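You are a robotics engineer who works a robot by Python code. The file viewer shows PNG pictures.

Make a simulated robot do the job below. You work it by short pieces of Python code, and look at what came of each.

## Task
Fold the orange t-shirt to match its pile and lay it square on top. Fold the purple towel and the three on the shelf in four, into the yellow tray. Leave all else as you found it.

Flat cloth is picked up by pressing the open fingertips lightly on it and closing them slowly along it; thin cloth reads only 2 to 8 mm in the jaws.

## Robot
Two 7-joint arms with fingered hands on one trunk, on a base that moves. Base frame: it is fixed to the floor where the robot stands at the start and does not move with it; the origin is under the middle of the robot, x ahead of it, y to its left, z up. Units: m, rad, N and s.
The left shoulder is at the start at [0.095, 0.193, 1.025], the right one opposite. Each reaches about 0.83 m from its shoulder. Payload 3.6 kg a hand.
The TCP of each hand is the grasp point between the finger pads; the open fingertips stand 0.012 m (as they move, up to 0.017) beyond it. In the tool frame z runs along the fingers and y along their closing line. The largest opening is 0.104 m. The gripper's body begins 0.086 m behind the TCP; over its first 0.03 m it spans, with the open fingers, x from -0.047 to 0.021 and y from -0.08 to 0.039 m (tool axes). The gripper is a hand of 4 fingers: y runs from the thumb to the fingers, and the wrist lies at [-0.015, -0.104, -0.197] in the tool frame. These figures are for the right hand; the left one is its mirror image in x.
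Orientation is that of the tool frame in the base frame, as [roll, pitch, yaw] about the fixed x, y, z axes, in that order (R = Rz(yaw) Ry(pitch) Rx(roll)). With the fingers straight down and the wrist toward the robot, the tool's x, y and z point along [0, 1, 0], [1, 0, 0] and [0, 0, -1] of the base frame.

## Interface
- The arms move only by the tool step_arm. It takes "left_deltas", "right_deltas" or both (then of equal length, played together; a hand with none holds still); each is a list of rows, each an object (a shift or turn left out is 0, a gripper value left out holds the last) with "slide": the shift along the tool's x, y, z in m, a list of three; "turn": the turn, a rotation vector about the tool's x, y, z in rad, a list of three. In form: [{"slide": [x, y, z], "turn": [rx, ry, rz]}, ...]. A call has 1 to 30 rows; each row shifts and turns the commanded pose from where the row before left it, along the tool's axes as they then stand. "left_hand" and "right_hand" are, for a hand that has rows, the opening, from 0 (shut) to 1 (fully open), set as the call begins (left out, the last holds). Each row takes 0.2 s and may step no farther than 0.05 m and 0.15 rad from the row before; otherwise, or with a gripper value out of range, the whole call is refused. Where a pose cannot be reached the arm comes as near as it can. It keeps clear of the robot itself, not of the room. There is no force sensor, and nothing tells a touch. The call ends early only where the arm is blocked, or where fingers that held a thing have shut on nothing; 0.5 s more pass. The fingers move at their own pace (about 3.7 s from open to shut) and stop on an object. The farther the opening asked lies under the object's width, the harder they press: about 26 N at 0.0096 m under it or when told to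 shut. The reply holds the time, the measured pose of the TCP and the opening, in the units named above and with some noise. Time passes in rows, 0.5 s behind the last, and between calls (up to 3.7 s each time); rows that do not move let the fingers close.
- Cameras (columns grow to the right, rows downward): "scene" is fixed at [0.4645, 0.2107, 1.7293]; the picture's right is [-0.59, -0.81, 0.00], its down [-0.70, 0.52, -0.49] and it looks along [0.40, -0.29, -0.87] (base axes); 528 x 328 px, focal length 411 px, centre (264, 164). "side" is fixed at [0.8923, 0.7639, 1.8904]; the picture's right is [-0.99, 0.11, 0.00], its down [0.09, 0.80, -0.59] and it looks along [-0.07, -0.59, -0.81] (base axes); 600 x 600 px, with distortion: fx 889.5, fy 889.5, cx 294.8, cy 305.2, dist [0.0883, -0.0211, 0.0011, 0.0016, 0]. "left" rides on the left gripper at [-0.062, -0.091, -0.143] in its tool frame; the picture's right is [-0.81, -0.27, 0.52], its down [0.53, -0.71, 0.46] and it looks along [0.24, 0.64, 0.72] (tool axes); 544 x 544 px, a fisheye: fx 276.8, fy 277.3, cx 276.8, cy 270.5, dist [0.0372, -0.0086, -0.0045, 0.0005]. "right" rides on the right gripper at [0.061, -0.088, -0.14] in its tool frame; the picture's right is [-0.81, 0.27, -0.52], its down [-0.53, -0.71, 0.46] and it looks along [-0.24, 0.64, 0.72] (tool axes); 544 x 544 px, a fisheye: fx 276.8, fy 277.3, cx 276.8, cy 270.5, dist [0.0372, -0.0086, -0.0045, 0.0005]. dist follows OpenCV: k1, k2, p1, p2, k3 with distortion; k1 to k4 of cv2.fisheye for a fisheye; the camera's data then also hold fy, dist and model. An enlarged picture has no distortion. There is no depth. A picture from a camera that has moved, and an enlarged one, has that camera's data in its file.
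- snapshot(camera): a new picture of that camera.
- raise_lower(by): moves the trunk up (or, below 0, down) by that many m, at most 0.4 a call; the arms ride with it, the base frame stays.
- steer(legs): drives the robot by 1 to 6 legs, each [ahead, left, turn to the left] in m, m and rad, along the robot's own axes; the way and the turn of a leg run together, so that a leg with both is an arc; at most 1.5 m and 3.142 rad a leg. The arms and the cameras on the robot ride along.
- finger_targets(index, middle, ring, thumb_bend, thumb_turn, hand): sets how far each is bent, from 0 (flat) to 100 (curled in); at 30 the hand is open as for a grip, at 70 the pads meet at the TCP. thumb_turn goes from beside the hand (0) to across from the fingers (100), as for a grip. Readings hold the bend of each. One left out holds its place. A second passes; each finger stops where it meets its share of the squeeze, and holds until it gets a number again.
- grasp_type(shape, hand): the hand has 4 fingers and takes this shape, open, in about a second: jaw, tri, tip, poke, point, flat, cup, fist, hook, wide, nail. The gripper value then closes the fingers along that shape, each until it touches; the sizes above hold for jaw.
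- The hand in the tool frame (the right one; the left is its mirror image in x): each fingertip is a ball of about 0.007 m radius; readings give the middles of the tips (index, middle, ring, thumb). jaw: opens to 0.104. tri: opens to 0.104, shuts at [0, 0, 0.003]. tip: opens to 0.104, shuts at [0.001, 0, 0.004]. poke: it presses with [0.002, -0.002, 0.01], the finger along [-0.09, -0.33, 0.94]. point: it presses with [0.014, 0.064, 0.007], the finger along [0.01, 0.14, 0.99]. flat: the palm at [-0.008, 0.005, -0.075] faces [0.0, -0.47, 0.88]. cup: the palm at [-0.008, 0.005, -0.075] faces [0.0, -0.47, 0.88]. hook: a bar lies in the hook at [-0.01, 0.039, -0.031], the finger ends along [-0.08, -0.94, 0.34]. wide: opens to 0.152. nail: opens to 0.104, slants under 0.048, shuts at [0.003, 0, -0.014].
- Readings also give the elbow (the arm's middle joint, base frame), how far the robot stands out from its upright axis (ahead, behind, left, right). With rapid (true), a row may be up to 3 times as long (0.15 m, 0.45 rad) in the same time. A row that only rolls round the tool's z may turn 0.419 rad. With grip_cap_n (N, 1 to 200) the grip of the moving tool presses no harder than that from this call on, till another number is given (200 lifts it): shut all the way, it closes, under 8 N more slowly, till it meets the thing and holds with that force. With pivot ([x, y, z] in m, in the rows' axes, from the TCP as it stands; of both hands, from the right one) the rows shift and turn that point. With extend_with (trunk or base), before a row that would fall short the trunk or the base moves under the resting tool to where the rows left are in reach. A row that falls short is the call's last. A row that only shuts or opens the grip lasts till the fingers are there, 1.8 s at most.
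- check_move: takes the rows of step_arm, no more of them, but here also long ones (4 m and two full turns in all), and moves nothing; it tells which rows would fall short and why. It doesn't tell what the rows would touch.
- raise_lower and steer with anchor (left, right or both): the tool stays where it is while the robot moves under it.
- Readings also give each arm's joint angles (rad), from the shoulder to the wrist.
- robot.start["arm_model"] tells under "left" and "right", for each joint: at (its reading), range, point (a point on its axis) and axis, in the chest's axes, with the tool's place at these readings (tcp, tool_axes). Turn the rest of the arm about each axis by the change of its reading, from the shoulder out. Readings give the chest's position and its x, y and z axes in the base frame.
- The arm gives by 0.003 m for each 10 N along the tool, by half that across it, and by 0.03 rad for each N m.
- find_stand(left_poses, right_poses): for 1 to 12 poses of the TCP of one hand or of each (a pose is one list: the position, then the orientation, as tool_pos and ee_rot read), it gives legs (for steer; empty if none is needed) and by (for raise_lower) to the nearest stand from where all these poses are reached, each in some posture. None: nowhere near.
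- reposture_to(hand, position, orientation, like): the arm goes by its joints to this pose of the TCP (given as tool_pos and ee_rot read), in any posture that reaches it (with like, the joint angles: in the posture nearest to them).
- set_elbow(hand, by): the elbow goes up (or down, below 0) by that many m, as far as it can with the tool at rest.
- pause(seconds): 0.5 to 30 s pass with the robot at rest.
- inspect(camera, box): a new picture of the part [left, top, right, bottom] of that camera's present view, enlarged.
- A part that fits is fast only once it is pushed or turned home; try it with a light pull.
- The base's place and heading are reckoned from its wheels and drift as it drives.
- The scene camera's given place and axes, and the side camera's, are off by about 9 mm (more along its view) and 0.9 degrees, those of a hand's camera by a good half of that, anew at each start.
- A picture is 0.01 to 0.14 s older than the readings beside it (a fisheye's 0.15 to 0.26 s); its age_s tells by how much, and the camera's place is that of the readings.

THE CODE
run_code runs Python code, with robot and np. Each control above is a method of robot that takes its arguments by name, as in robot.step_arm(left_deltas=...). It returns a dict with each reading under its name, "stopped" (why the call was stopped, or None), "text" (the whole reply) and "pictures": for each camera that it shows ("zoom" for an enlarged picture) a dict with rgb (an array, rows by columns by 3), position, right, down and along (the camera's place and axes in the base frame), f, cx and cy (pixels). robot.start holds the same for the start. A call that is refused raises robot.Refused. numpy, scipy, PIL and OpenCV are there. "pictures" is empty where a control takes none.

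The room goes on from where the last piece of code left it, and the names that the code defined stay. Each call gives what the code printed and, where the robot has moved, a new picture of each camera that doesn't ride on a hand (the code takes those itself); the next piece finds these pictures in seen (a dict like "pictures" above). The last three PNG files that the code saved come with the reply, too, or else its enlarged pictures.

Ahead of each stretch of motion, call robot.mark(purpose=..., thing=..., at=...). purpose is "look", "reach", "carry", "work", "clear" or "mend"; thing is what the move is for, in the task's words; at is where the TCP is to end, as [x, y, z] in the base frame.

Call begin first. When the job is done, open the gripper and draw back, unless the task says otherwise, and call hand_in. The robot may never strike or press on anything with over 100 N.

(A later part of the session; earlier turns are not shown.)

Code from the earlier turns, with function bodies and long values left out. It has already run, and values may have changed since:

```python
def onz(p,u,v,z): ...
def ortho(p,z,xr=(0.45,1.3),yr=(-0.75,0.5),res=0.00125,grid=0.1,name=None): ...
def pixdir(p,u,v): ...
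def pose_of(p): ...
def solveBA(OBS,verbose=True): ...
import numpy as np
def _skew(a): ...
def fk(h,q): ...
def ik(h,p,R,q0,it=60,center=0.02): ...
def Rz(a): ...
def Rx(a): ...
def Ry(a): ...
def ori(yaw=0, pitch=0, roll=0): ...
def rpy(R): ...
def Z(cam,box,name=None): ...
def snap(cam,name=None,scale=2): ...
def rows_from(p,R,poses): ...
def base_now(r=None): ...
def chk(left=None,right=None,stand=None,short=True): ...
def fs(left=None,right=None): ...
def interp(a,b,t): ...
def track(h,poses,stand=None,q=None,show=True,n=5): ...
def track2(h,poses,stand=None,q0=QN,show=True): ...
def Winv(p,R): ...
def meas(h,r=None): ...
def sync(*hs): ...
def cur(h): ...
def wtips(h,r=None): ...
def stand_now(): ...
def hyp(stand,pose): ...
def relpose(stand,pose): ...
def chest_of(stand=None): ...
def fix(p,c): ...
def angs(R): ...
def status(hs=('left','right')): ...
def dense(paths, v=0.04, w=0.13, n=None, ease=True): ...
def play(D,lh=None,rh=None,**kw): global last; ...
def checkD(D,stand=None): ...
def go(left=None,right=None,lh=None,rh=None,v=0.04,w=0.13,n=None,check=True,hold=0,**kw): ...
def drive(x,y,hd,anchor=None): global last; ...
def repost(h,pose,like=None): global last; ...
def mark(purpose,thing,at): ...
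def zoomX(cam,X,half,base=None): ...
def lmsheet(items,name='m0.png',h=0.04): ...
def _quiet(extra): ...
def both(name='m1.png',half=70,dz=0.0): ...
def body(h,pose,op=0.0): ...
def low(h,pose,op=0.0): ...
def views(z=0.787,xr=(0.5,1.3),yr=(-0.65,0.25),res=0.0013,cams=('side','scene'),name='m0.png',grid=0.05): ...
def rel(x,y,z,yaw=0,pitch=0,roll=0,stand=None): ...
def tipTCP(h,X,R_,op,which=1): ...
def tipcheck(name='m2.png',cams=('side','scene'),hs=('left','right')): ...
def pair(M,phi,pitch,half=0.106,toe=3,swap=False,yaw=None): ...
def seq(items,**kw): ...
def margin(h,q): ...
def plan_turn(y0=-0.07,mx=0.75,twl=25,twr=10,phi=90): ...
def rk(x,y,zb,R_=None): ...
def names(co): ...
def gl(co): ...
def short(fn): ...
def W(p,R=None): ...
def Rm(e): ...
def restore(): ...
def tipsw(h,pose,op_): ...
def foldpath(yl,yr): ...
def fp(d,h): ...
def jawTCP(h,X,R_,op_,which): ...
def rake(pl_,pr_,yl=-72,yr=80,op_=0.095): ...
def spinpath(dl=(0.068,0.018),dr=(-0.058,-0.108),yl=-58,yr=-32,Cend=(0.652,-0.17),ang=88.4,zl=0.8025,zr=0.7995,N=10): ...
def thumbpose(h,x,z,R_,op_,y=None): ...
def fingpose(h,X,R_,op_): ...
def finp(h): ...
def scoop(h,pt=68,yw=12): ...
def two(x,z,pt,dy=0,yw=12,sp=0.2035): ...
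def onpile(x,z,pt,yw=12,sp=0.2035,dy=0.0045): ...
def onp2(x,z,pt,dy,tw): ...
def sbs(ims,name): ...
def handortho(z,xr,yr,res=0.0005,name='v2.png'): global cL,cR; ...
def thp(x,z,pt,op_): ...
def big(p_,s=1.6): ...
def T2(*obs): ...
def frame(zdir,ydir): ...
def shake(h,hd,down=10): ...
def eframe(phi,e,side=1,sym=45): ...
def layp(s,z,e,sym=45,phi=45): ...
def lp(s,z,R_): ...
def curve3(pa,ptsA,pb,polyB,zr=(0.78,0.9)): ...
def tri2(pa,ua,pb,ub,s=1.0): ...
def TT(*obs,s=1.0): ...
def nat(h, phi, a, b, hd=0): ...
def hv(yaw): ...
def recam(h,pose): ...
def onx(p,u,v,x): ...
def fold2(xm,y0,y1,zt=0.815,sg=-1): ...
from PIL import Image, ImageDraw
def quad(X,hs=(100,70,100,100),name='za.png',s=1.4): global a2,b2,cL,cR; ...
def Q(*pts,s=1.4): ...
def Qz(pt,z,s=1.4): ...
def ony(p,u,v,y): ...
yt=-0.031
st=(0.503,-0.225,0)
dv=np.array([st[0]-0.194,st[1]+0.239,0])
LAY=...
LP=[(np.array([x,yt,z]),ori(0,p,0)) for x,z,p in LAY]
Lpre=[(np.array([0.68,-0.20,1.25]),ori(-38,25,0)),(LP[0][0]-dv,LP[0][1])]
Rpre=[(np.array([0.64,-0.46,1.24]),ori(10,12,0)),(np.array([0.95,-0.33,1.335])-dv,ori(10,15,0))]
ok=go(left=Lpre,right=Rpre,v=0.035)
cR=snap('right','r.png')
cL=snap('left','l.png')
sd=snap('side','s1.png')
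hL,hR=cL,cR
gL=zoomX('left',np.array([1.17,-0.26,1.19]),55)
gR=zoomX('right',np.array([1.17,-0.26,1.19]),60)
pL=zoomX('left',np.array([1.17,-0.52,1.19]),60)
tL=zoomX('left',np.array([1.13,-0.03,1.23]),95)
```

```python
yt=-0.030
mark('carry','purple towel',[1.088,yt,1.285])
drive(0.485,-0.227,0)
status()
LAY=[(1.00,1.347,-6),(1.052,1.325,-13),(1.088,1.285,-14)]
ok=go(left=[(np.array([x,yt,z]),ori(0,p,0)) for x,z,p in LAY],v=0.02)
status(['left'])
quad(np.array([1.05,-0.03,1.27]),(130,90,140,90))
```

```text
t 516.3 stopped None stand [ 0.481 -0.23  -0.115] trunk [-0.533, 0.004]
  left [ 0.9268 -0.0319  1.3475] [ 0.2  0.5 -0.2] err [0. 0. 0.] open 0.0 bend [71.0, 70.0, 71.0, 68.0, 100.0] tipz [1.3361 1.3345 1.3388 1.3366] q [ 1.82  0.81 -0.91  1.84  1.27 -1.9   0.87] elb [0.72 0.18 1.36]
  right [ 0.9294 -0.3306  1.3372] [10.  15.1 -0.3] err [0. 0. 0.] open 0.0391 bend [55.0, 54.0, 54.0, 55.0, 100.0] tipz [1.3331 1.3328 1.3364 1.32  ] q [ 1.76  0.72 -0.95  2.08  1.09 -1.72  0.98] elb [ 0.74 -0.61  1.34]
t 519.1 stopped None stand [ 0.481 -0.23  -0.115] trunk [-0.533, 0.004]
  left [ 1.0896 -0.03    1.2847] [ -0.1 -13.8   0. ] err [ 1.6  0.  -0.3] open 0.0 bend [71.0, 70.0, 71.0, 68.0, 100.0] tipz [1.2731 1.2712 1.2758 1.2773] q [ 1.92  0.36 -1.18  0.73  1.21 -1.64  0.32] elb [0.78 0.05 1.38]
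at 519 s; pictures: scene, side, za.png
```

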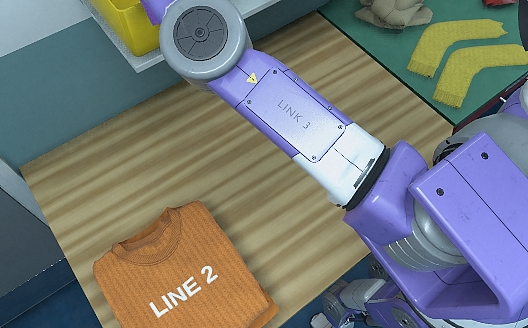

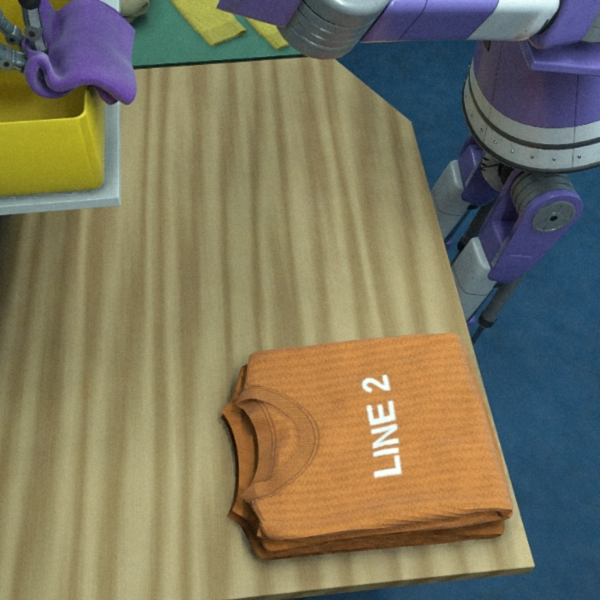

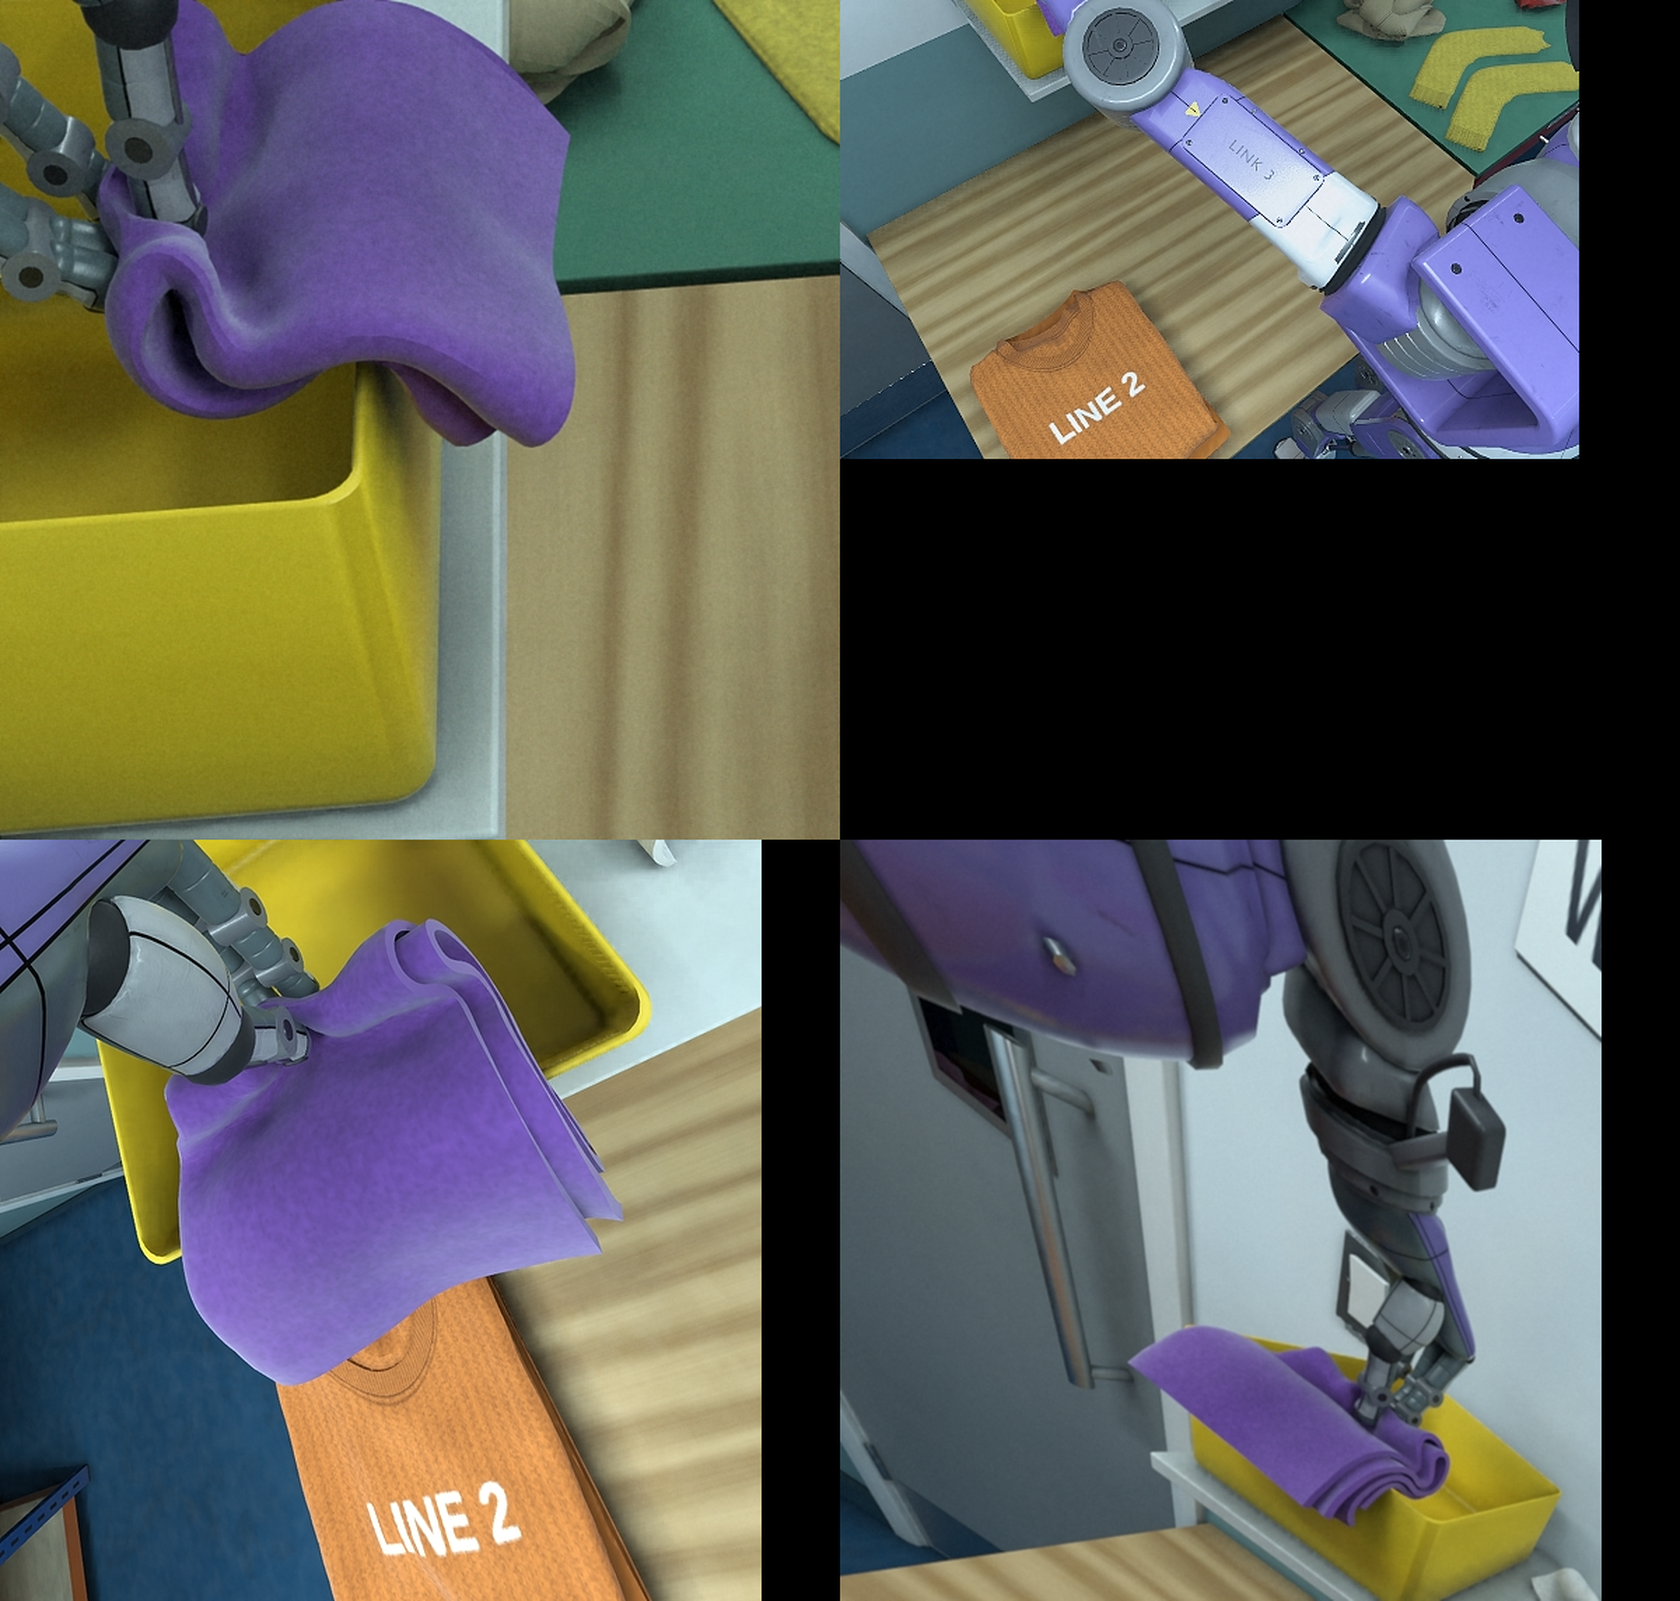

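```python
mark('carry','purple towel',[1.156,yt,1.207])
LAY=[(1.106,1.25,-13),(1.128,1.221,-11),(1.156,1.207,-7)]
ok=go(left=[(np.array([x,yt,z]),ori(0,p,0)) for x,z,p in LAY],v=0.014)
status(['left'])
quad(np.array([1.10,-0.03,1.20]),(130,90,150,70))
```

```text
t 521.7 stopped None stand [ 0.481 -0.23  -0.115] trunk [-0.533, 0.004]
  left [ 1.1573 -0.0303  1.2069] [-0.1 -7.1 -0. ] err [ 1.3 -0.3 -0.1] open 0.0 bend [71.0, 70.0, 71.0, 68.0, 100.0] tipz [1.1954 1.1927 1.1981 1.1978] q [ 1.82  0.18 -1.17  0.34  1.14 -1.3   0.14] elb [ 0.8  -0.    1.36]
at 522 s; pictures: scene, side, za.png
```

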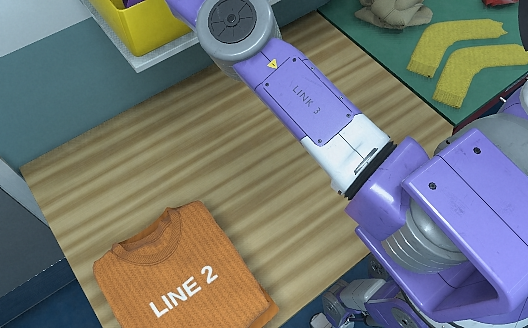

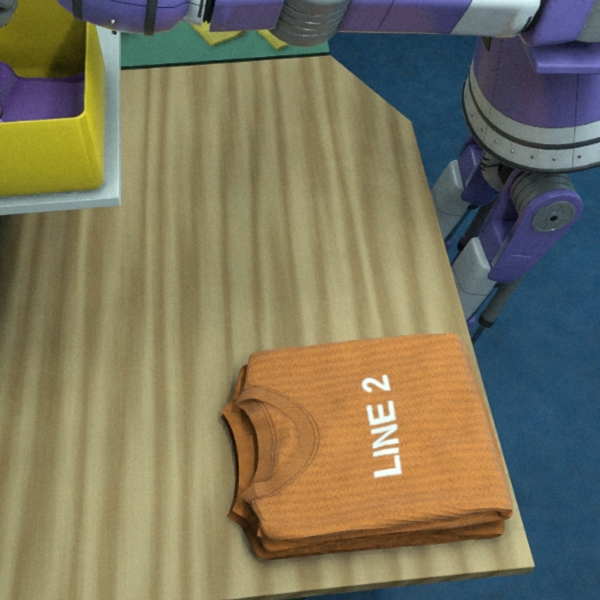

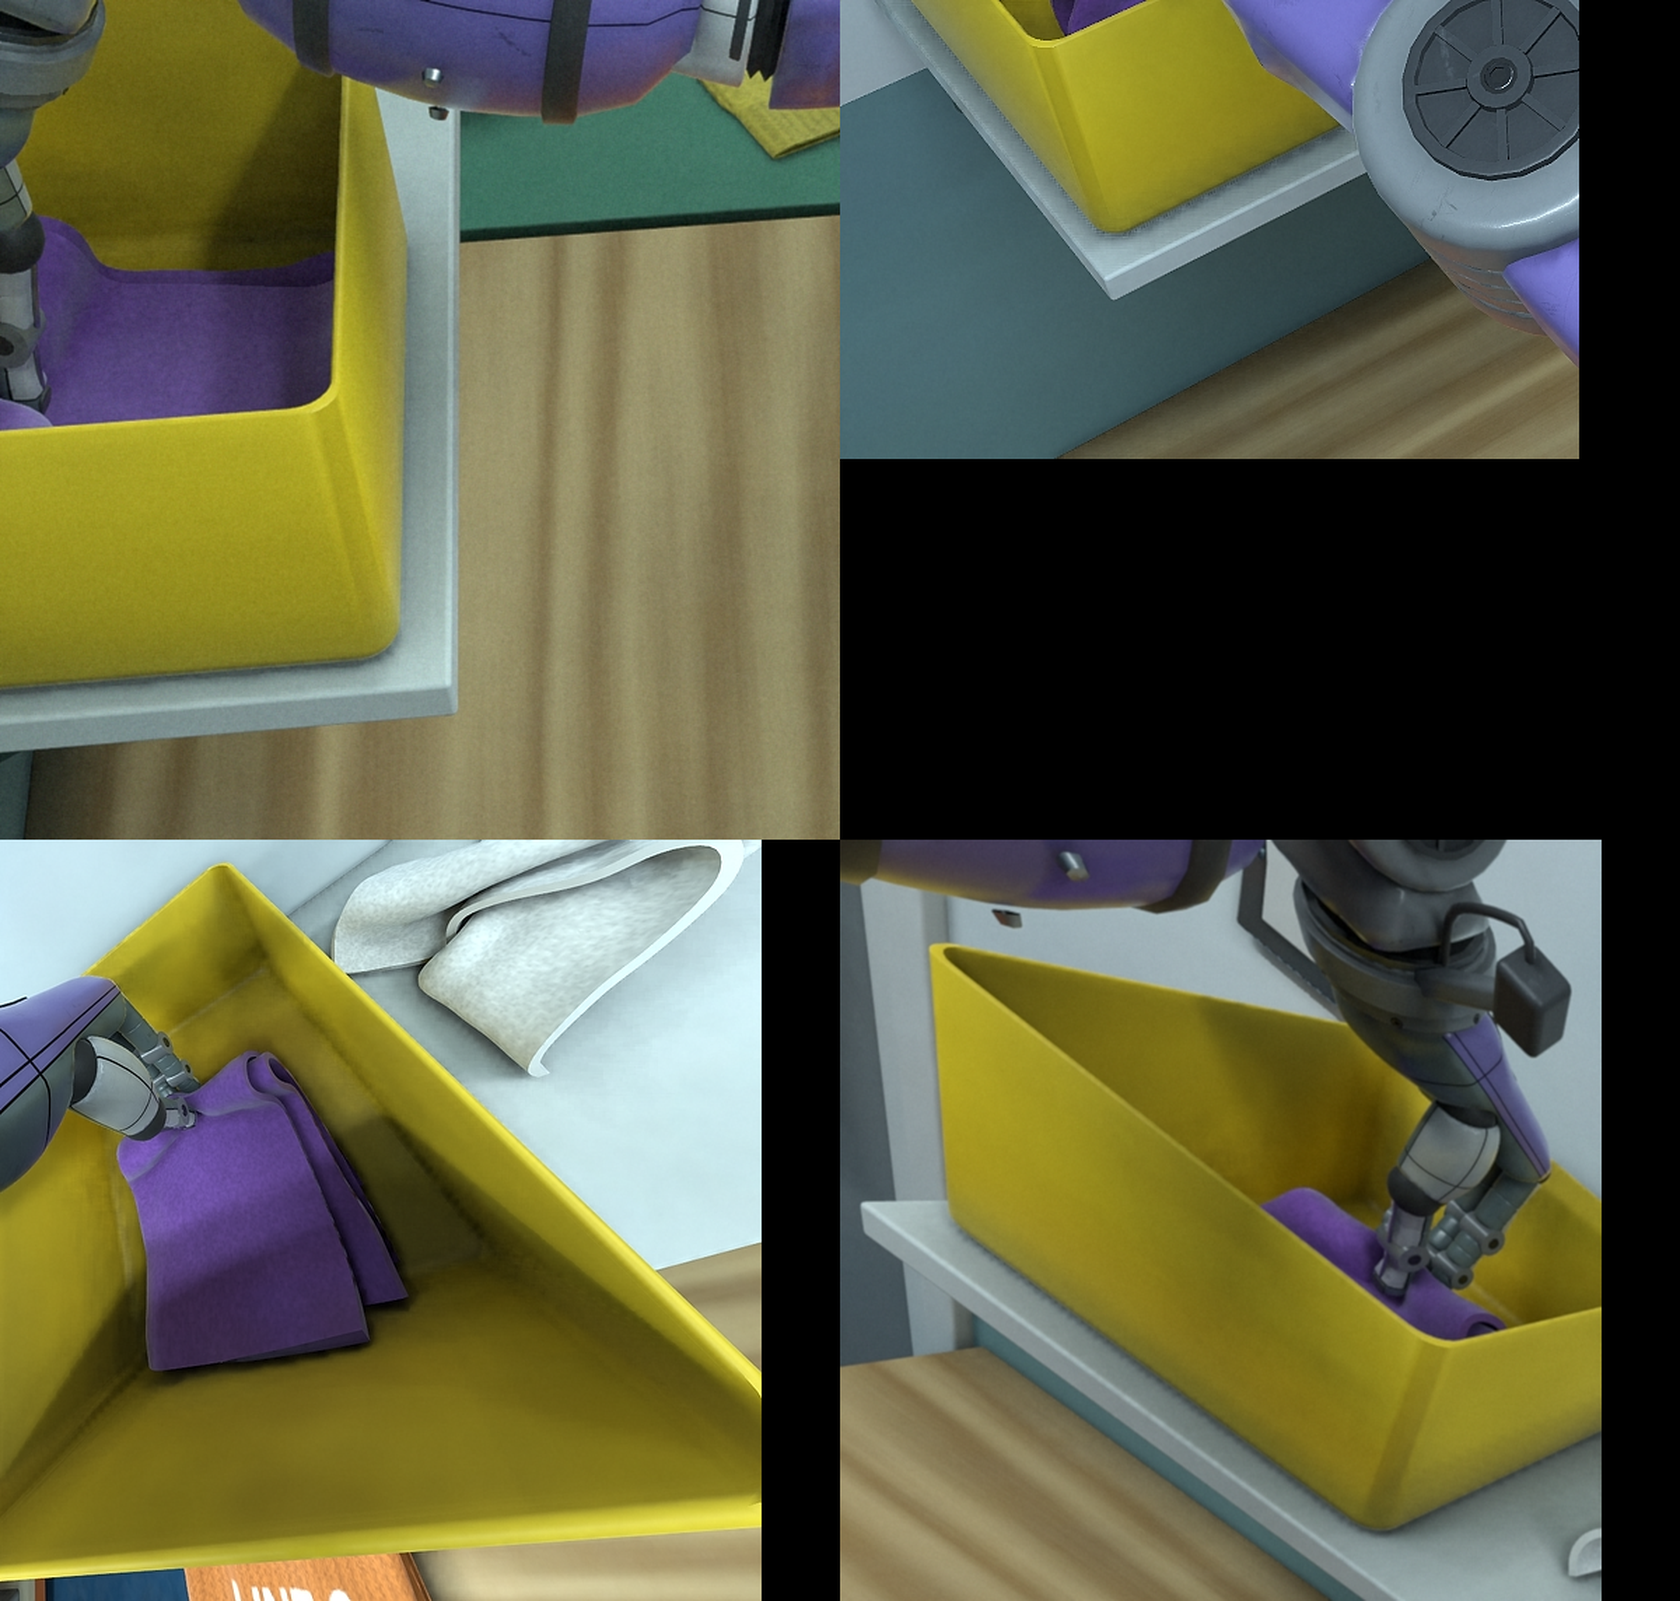

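```python
ok=go(left=[(np.array([1.163,yt,1.202]),ori(0,-1,0))],v=0.006)
mark('clear','purple towel',[1.16,yt,1.26])
ok=go(left=[(np.array([1.164,yt,1.207]),ori(0,6,0))],lh=0.31,n=6)
status(['left'])
zz=zoomX('left',np.array([1.13,-0.03,1.19]),130); big(zz,1.6).save('zb.png')
ok=go(left=[(np.array([1.168,yt,1.23]),ori(0,10,0)),(np.array([1.165,yt,1.262]),ori(0,10,0))],v=0.012)
status(['left'])
quad(np.array([1.11,-0.03,1.19]),(130,90,120,70))
```

```text
t 524.2 stopped None stand [ 0.481 -0.23  -0.115] trunk [-0.533, 0.004]
  left [ 1.1653 -0.0298  1.2063] [-0.1  6.  -0. ] err [ 1.3  0.2 -0.7] open 0.0286 bend [60.0, 59.0, 61.0, 61.0, 100.0] tipz [1.1969 1.1974 1.2013 1.1957] q [ 1.71  0.46 -1.25  0.94  1.05 -1.16  0.47] elb [0.78 0.08 1.32]
t 525.8 stopped None stand [ 0.481 -0.23  -0.115] trunk [-0.533, 0.004]
  left [ 1.1667 -0.0303  1.261 ] [-0.1  9.9  0.1] err [ 1.7 -0.3 -1. ] open 0.0328 bend [58.0, 57.0, 58.0, 58.0, 100.0] tipz [1.2541 1.254  1.2581 1.2468] q [ 1.78  0.47 -1.22  0.96  1.03 -1.19  0.48] elb [0.78 0.08 1.34]
at 526 s; pictures: scene, side, zb.png, za.png
```

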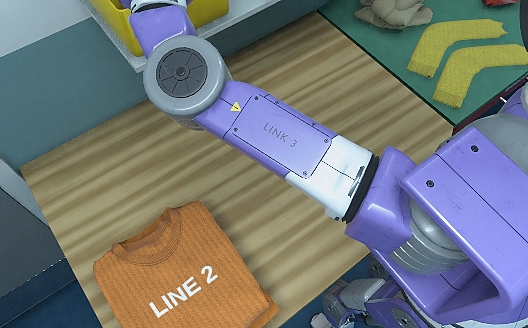

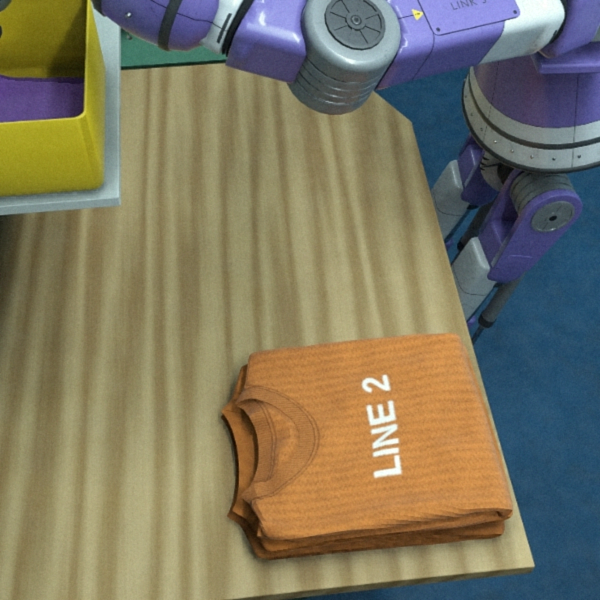

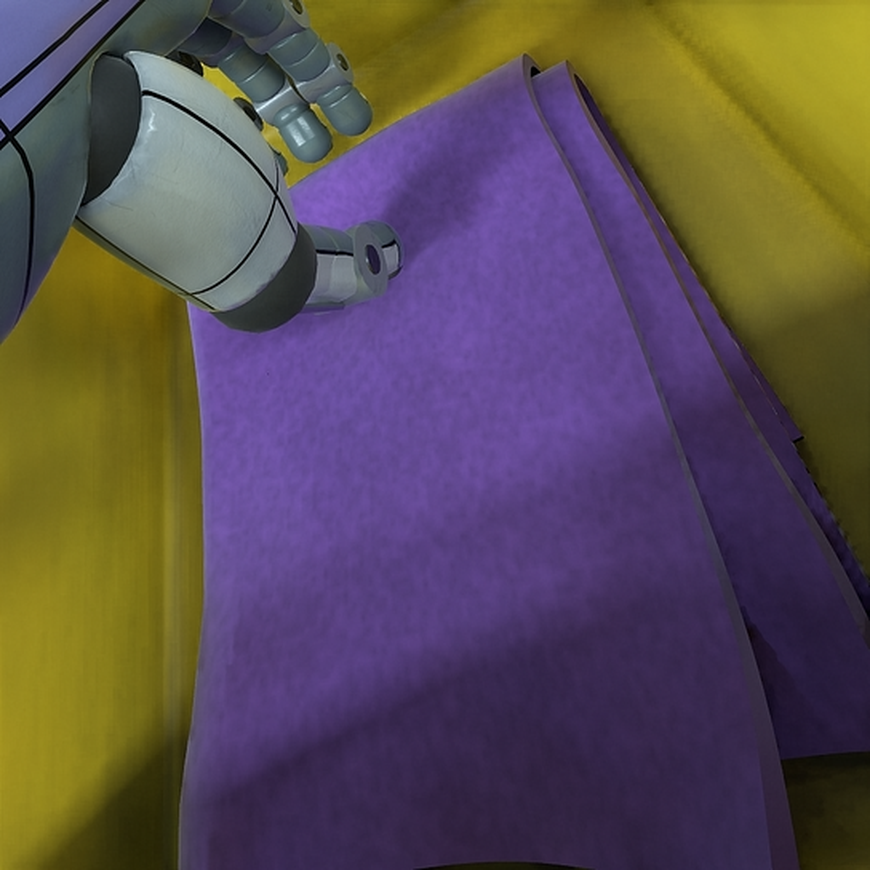

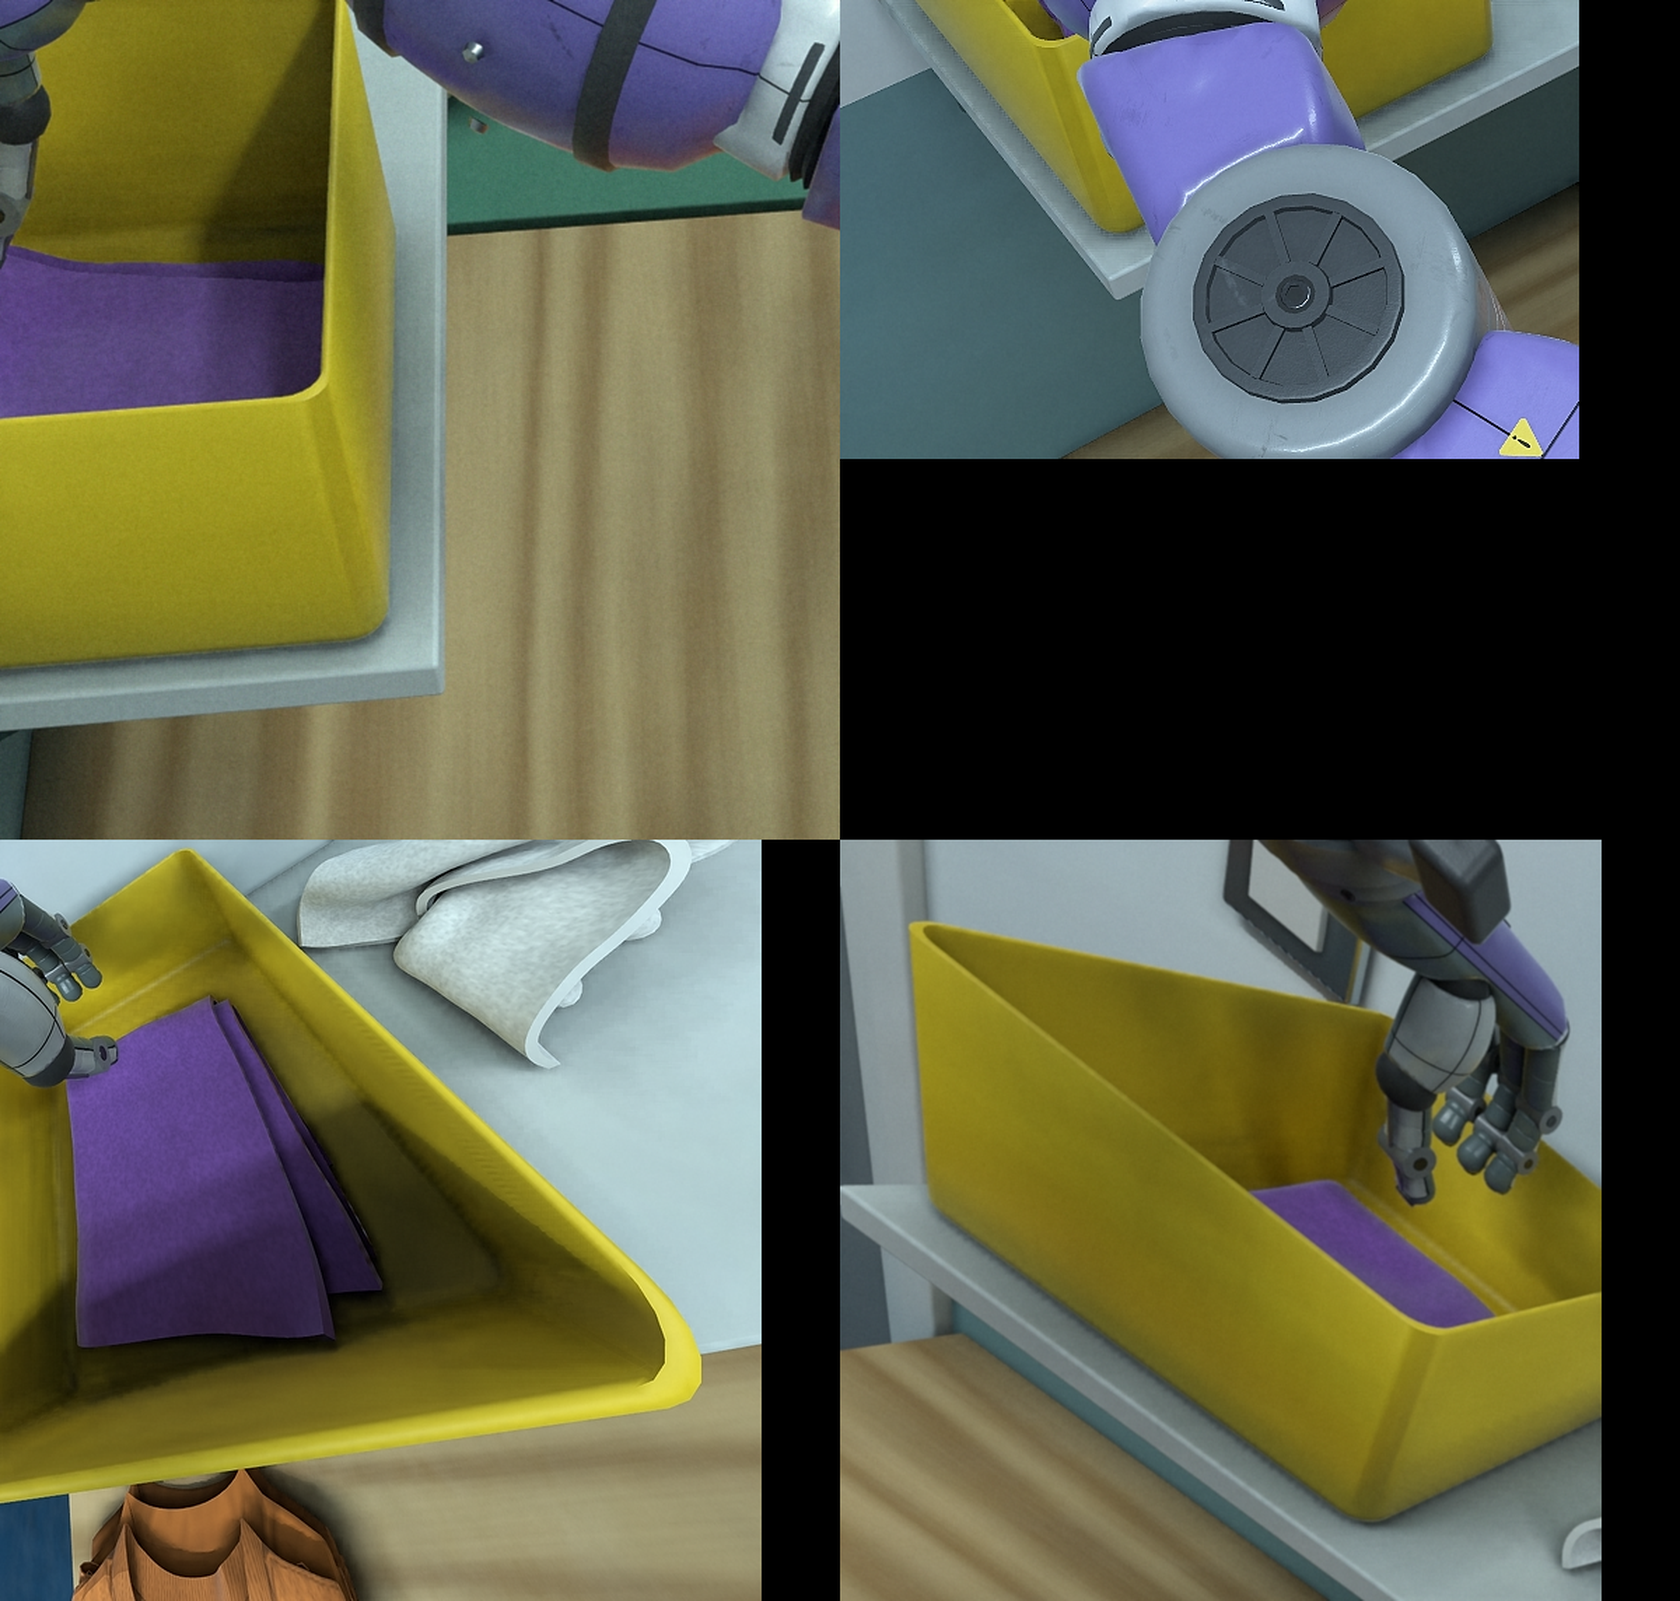

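```python
cL=snap('left'); ortho(cL,1.192,(0.98,1.26),(-0.16,0.10),0.0004,0.05,name='o.png')
def G(a,b): 
    r=TT((gL,(a[0]/1.6,a[1]/1.6)),(gR,((b[0]-870)/1.6,b[1]/1.6))); return r
print('G1',G((75,718),(1053,235)))
print('G2',G((340,833),(938,468)))
print('G3',G((385,750),(1058,510)))
print('G4',G((520,542),(1330,605)))
ptsA=[(u/1.6,v/1.6) for u,v in [(340,828),(300,790),(300,740),(330,680),(370,615),(410,560),(442,495),(438,458),(410,450),(375,485),(345,510),(290,535),(250,575)]]
polyB=[((u-870)/1.6,v/1.6) for u,v in [(943,468),(950,420),(975,385),(1030,375),(1100,385),(1180,410),(1260,432),(1320,433),(1345,410),(1330,387),(1295,380),(1265,350),(1235,335),(1205,348)]]
c=curve3(gL,ptsA,gR,polyB,zr=(1.165,1.26))
g2L=zoomX('left',np.array([1.14,-0.23,1.19]),90); g2R=zoomX('right',np.array([1.14,-0.25,1.19]),85)
sbs([big(g2L,1.6),big(g2R,1.6)],'za.png')
```

```text
G1 (array([ 1.1884, -0.1613,  1.1799]), array([0.3, 0.3]))
G2 (array([ 1.0813, -0.1953,  1.1745]), array([0.4, 0.4]))
G3 (array([ 1.1011, -0.2202,  1.172 ]), array([0.6, 0.6]))
G4 (array([ 1.1391, -0.2861,  1.1744]), array([0.2, 0.2]))
(212.5, 517.5) [ 1.0806 -0.1956  1.1775] 0.1
(187.5, 493.75) [ 1.087  -0.1911  1.192 ] 0.2
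(187.5, 462.5) [ 1.0943 -0.1977  1.2005] 0.3
(206.25, 425.0) [ 1.0982 -0.2112  1.2085] 0.2
(231.25, 384.375) [ 1.1052 -0.2282  1.213 ] 0.2
(256.25, 350.0) [ 1.1069 -0.2422  1.219 ] 0.0
(276.25, 309.375) [ 1.1115 -0.2557  1.2265] 0.3
(273.75, 286.25) [ 1.1011 -0.2521  1.2445] 0.1
(256.25, 281.25) [ 1.12   -0.2543  1.2375] 3.1
(234.375, 303.125) [ 1.1304 -0.248   1.2275] 0.2
(215.625, 318.75) [ 1.1326 -0.2398  1.225 ] 0.0
(181.25, 334.375) [ 1.154  -0.2316  1.2135] 0.1
(156.25, 359.375) [ 1.1634 -0.2205  1.2035] 0.4
at 526 s; pictures: o.png, za.png
```

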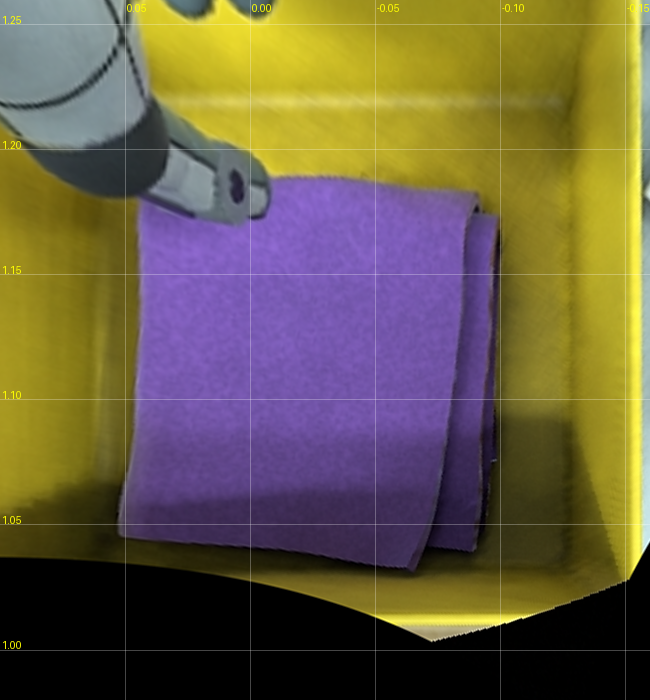

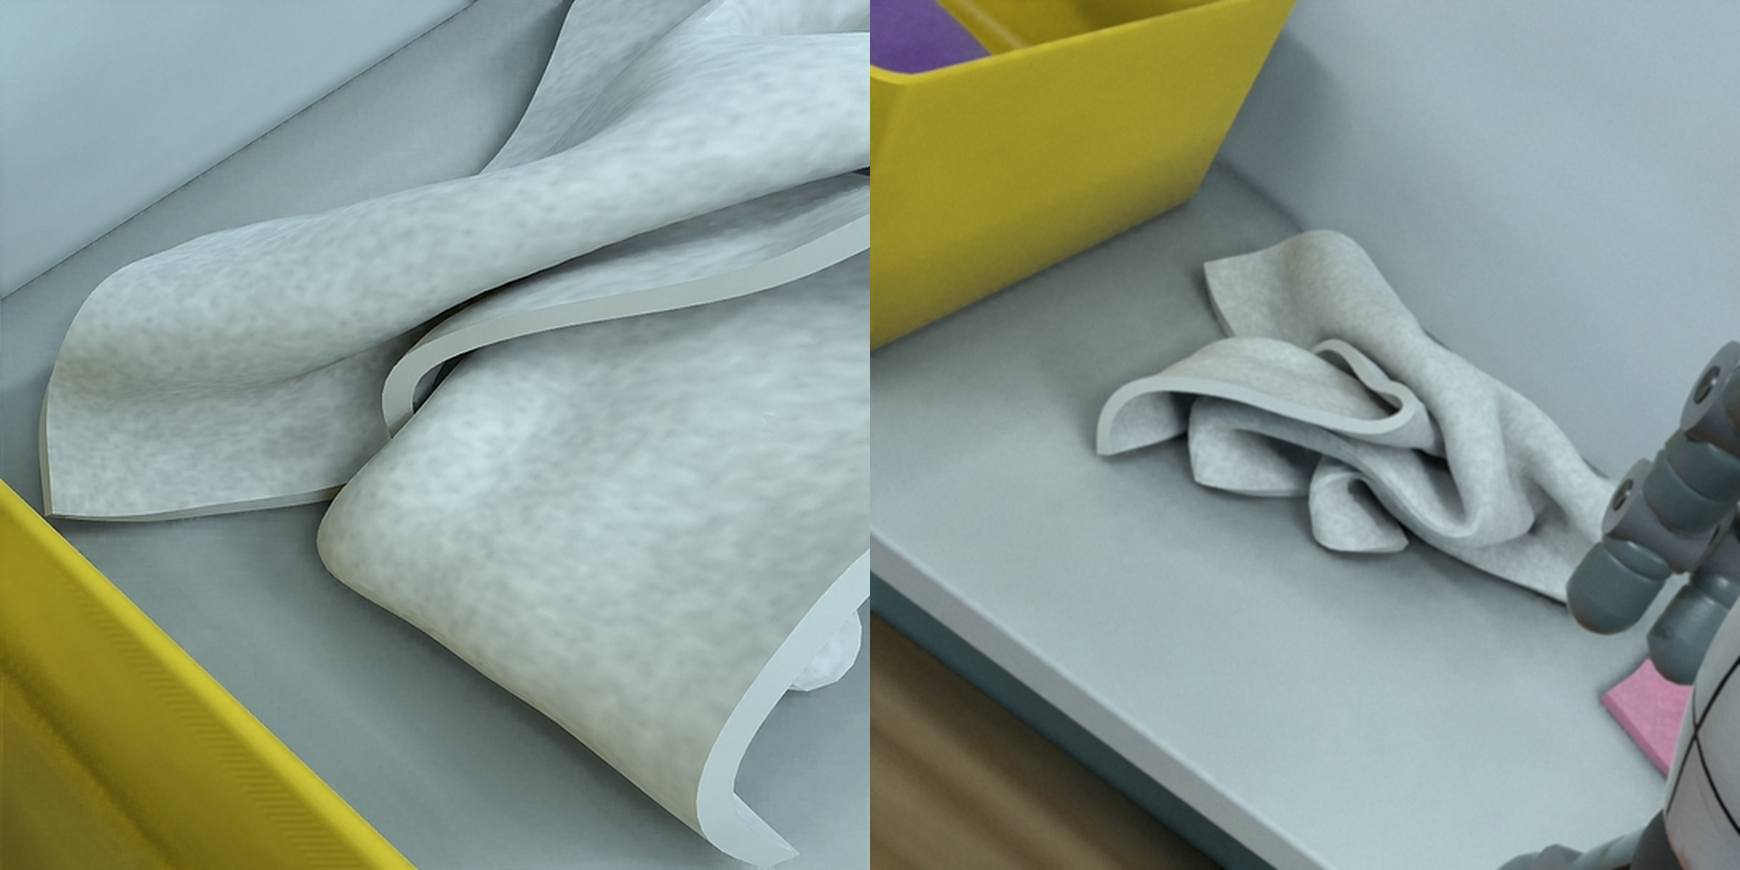

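```python
z1=zoomX('left',np.array([1.075,-0.085,1.185]),62); z2=zoomX('left',np.array([1.15,-0.09,1.185]),45)
def br(p,s,g=0.6): 
    a=(255*(p['rgb']/255.)**g).astype(np.uint8); return Image.fromarray(a).resize((int(a.shape[1]*s),int(a.shape[0]*s)),Image.LANCZOS)
sbs([br(z1,1.6),br(z2,1.6)],'za.png')
```

```text
at 526 s; pictures: za.png
```

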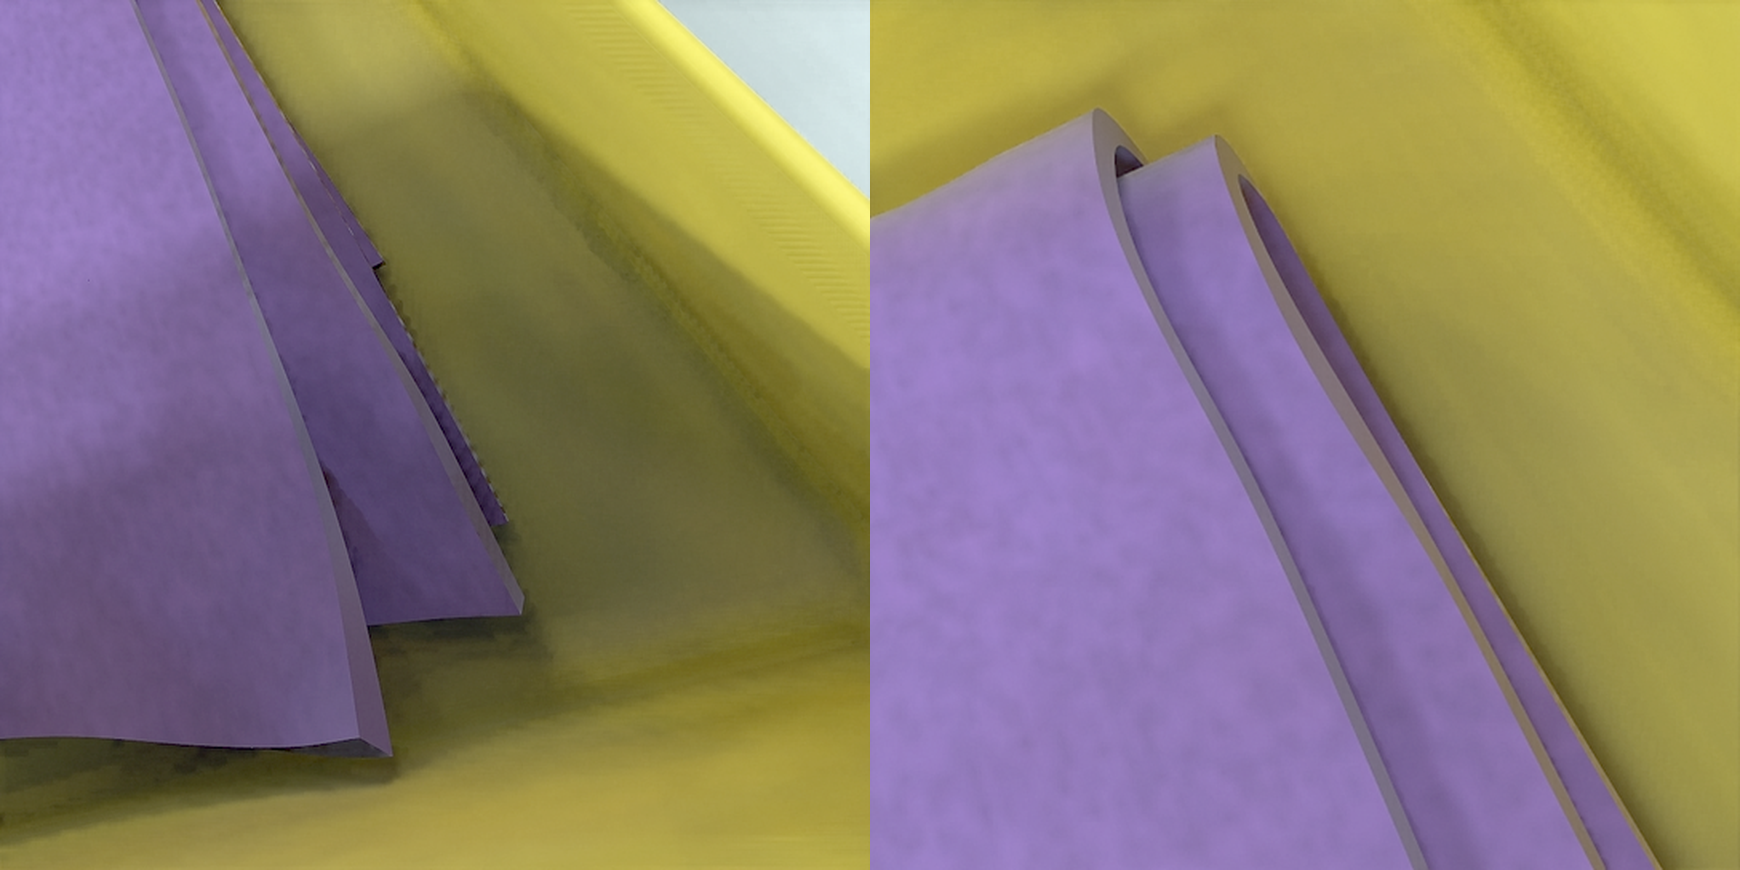

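```python
for nm,uv,z in [('L1',(360,738),1.192),('L2',(520,600),1.185),('notch',(384,264),1.18),('L3/4',(508,522),1.177)]:
    print(nm,np.round(onz(z1,uv[0]/1.6,uv[1]/1.6,z),3))
for nm,uv,z in [('outer spine',(1098,110),1.192),('inner spine',(1217,137),1.19)]:
    print(nm,np.round(onz(z2,(uv[0]-870)/1.6,uv[1]/1.6,z),3))
print(cL['position'])
```

```text
L1 [ 1.033 -0.063  1.192]
L2 [ 1.04  -0.089  1.185]
notch [ 1.077 -0.098  1.18 ]
L3/4 [ 1.047 -0.093  1.177]
outer spine [ 1.183 -0.091  1.192]
inner spine [ 1.174 -0.1    1.19 ]
[ 1.05176803 -0.1023995   1.38942544]
at 526 s; pictures: none, as the robot has not moved
```

```python
f=lambda l,off=0:[((u-off)/1.6,v/1.6) for u,v in l]
print(TT((g2L,f([(47,515)])[0]),(g2R,f([(1205,263)],870)[0]),(gL,f([(75,718)])[0]),(gR,f([(1053,235)],870)[0])))
c=curve3(g2L,f([(100,516),(160,510),(220,502),(280,494)]),g2R,f([(1205,263),(1208,285),(1218,310),(1237,338)],870),zr=(1.16,1.23))
print()
c=curve3(g2L,f([(45,470),(48,420),(53,370),(66,330),(90,292)]),g2R,f([(1205,263),(1235,256),(1265,247),(1290,237),(1320,230),(1345,237)],870),zr=(1.16,1.23))
print('wall foot',onz(g2L,200/1.6,175/1.6,1.168),onz(g2R,(1225-870)/1.6,160/1.6,1.168))
print('tray BR bottom',onz(g2R,(1193-870)/1.6,200/1.6,1.17))
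ortho(snap('left'),1.178,(1.04,1.30),(-0.42,-0.10),0.0004,0.05,name='o.png')
```

```text
(array([ 1.1901, -0.1611,  1.179 ]), array([0.4, 0.2, 0.5, 0.5]))
(62.5, 322.5) [ 1.1933 -0.1742  1.163 ] 0.1
(100.0, 318.75) [ 1.1847 -0.1833  1.1665] 0.1
(137.5, 313.75) [ 1.1748 -0.1903  1.174 ] 2.7
(175.0, 308.75) [ 1.1643 -0.1948  1.184 ] 6.9

(28.125, 293.75) [ 1.1979 -0.1668  1.185 ] 0.3
(30.0, 262.5) [ 1.2044 -0.1736  1.193 ] 0.2
(33.125, 231.25) [ 1.2091 -0.1799  1.2025] 0.0
(41.25, 206.25) [ 1.2116 -0.1861  1.2095] 0.1
(56.25, 182.5) [ 1.2147 -0.1947  1.213 ] 1.5
wall foot [ 1.27307673 -0.26406835  1.168     ] [ 1.27698087 -0.11906163  1.168     ]
tray BR bottom [ 1.23290304 -0.13078899  1.17      ]
at 526 s; pictures: o.png
```

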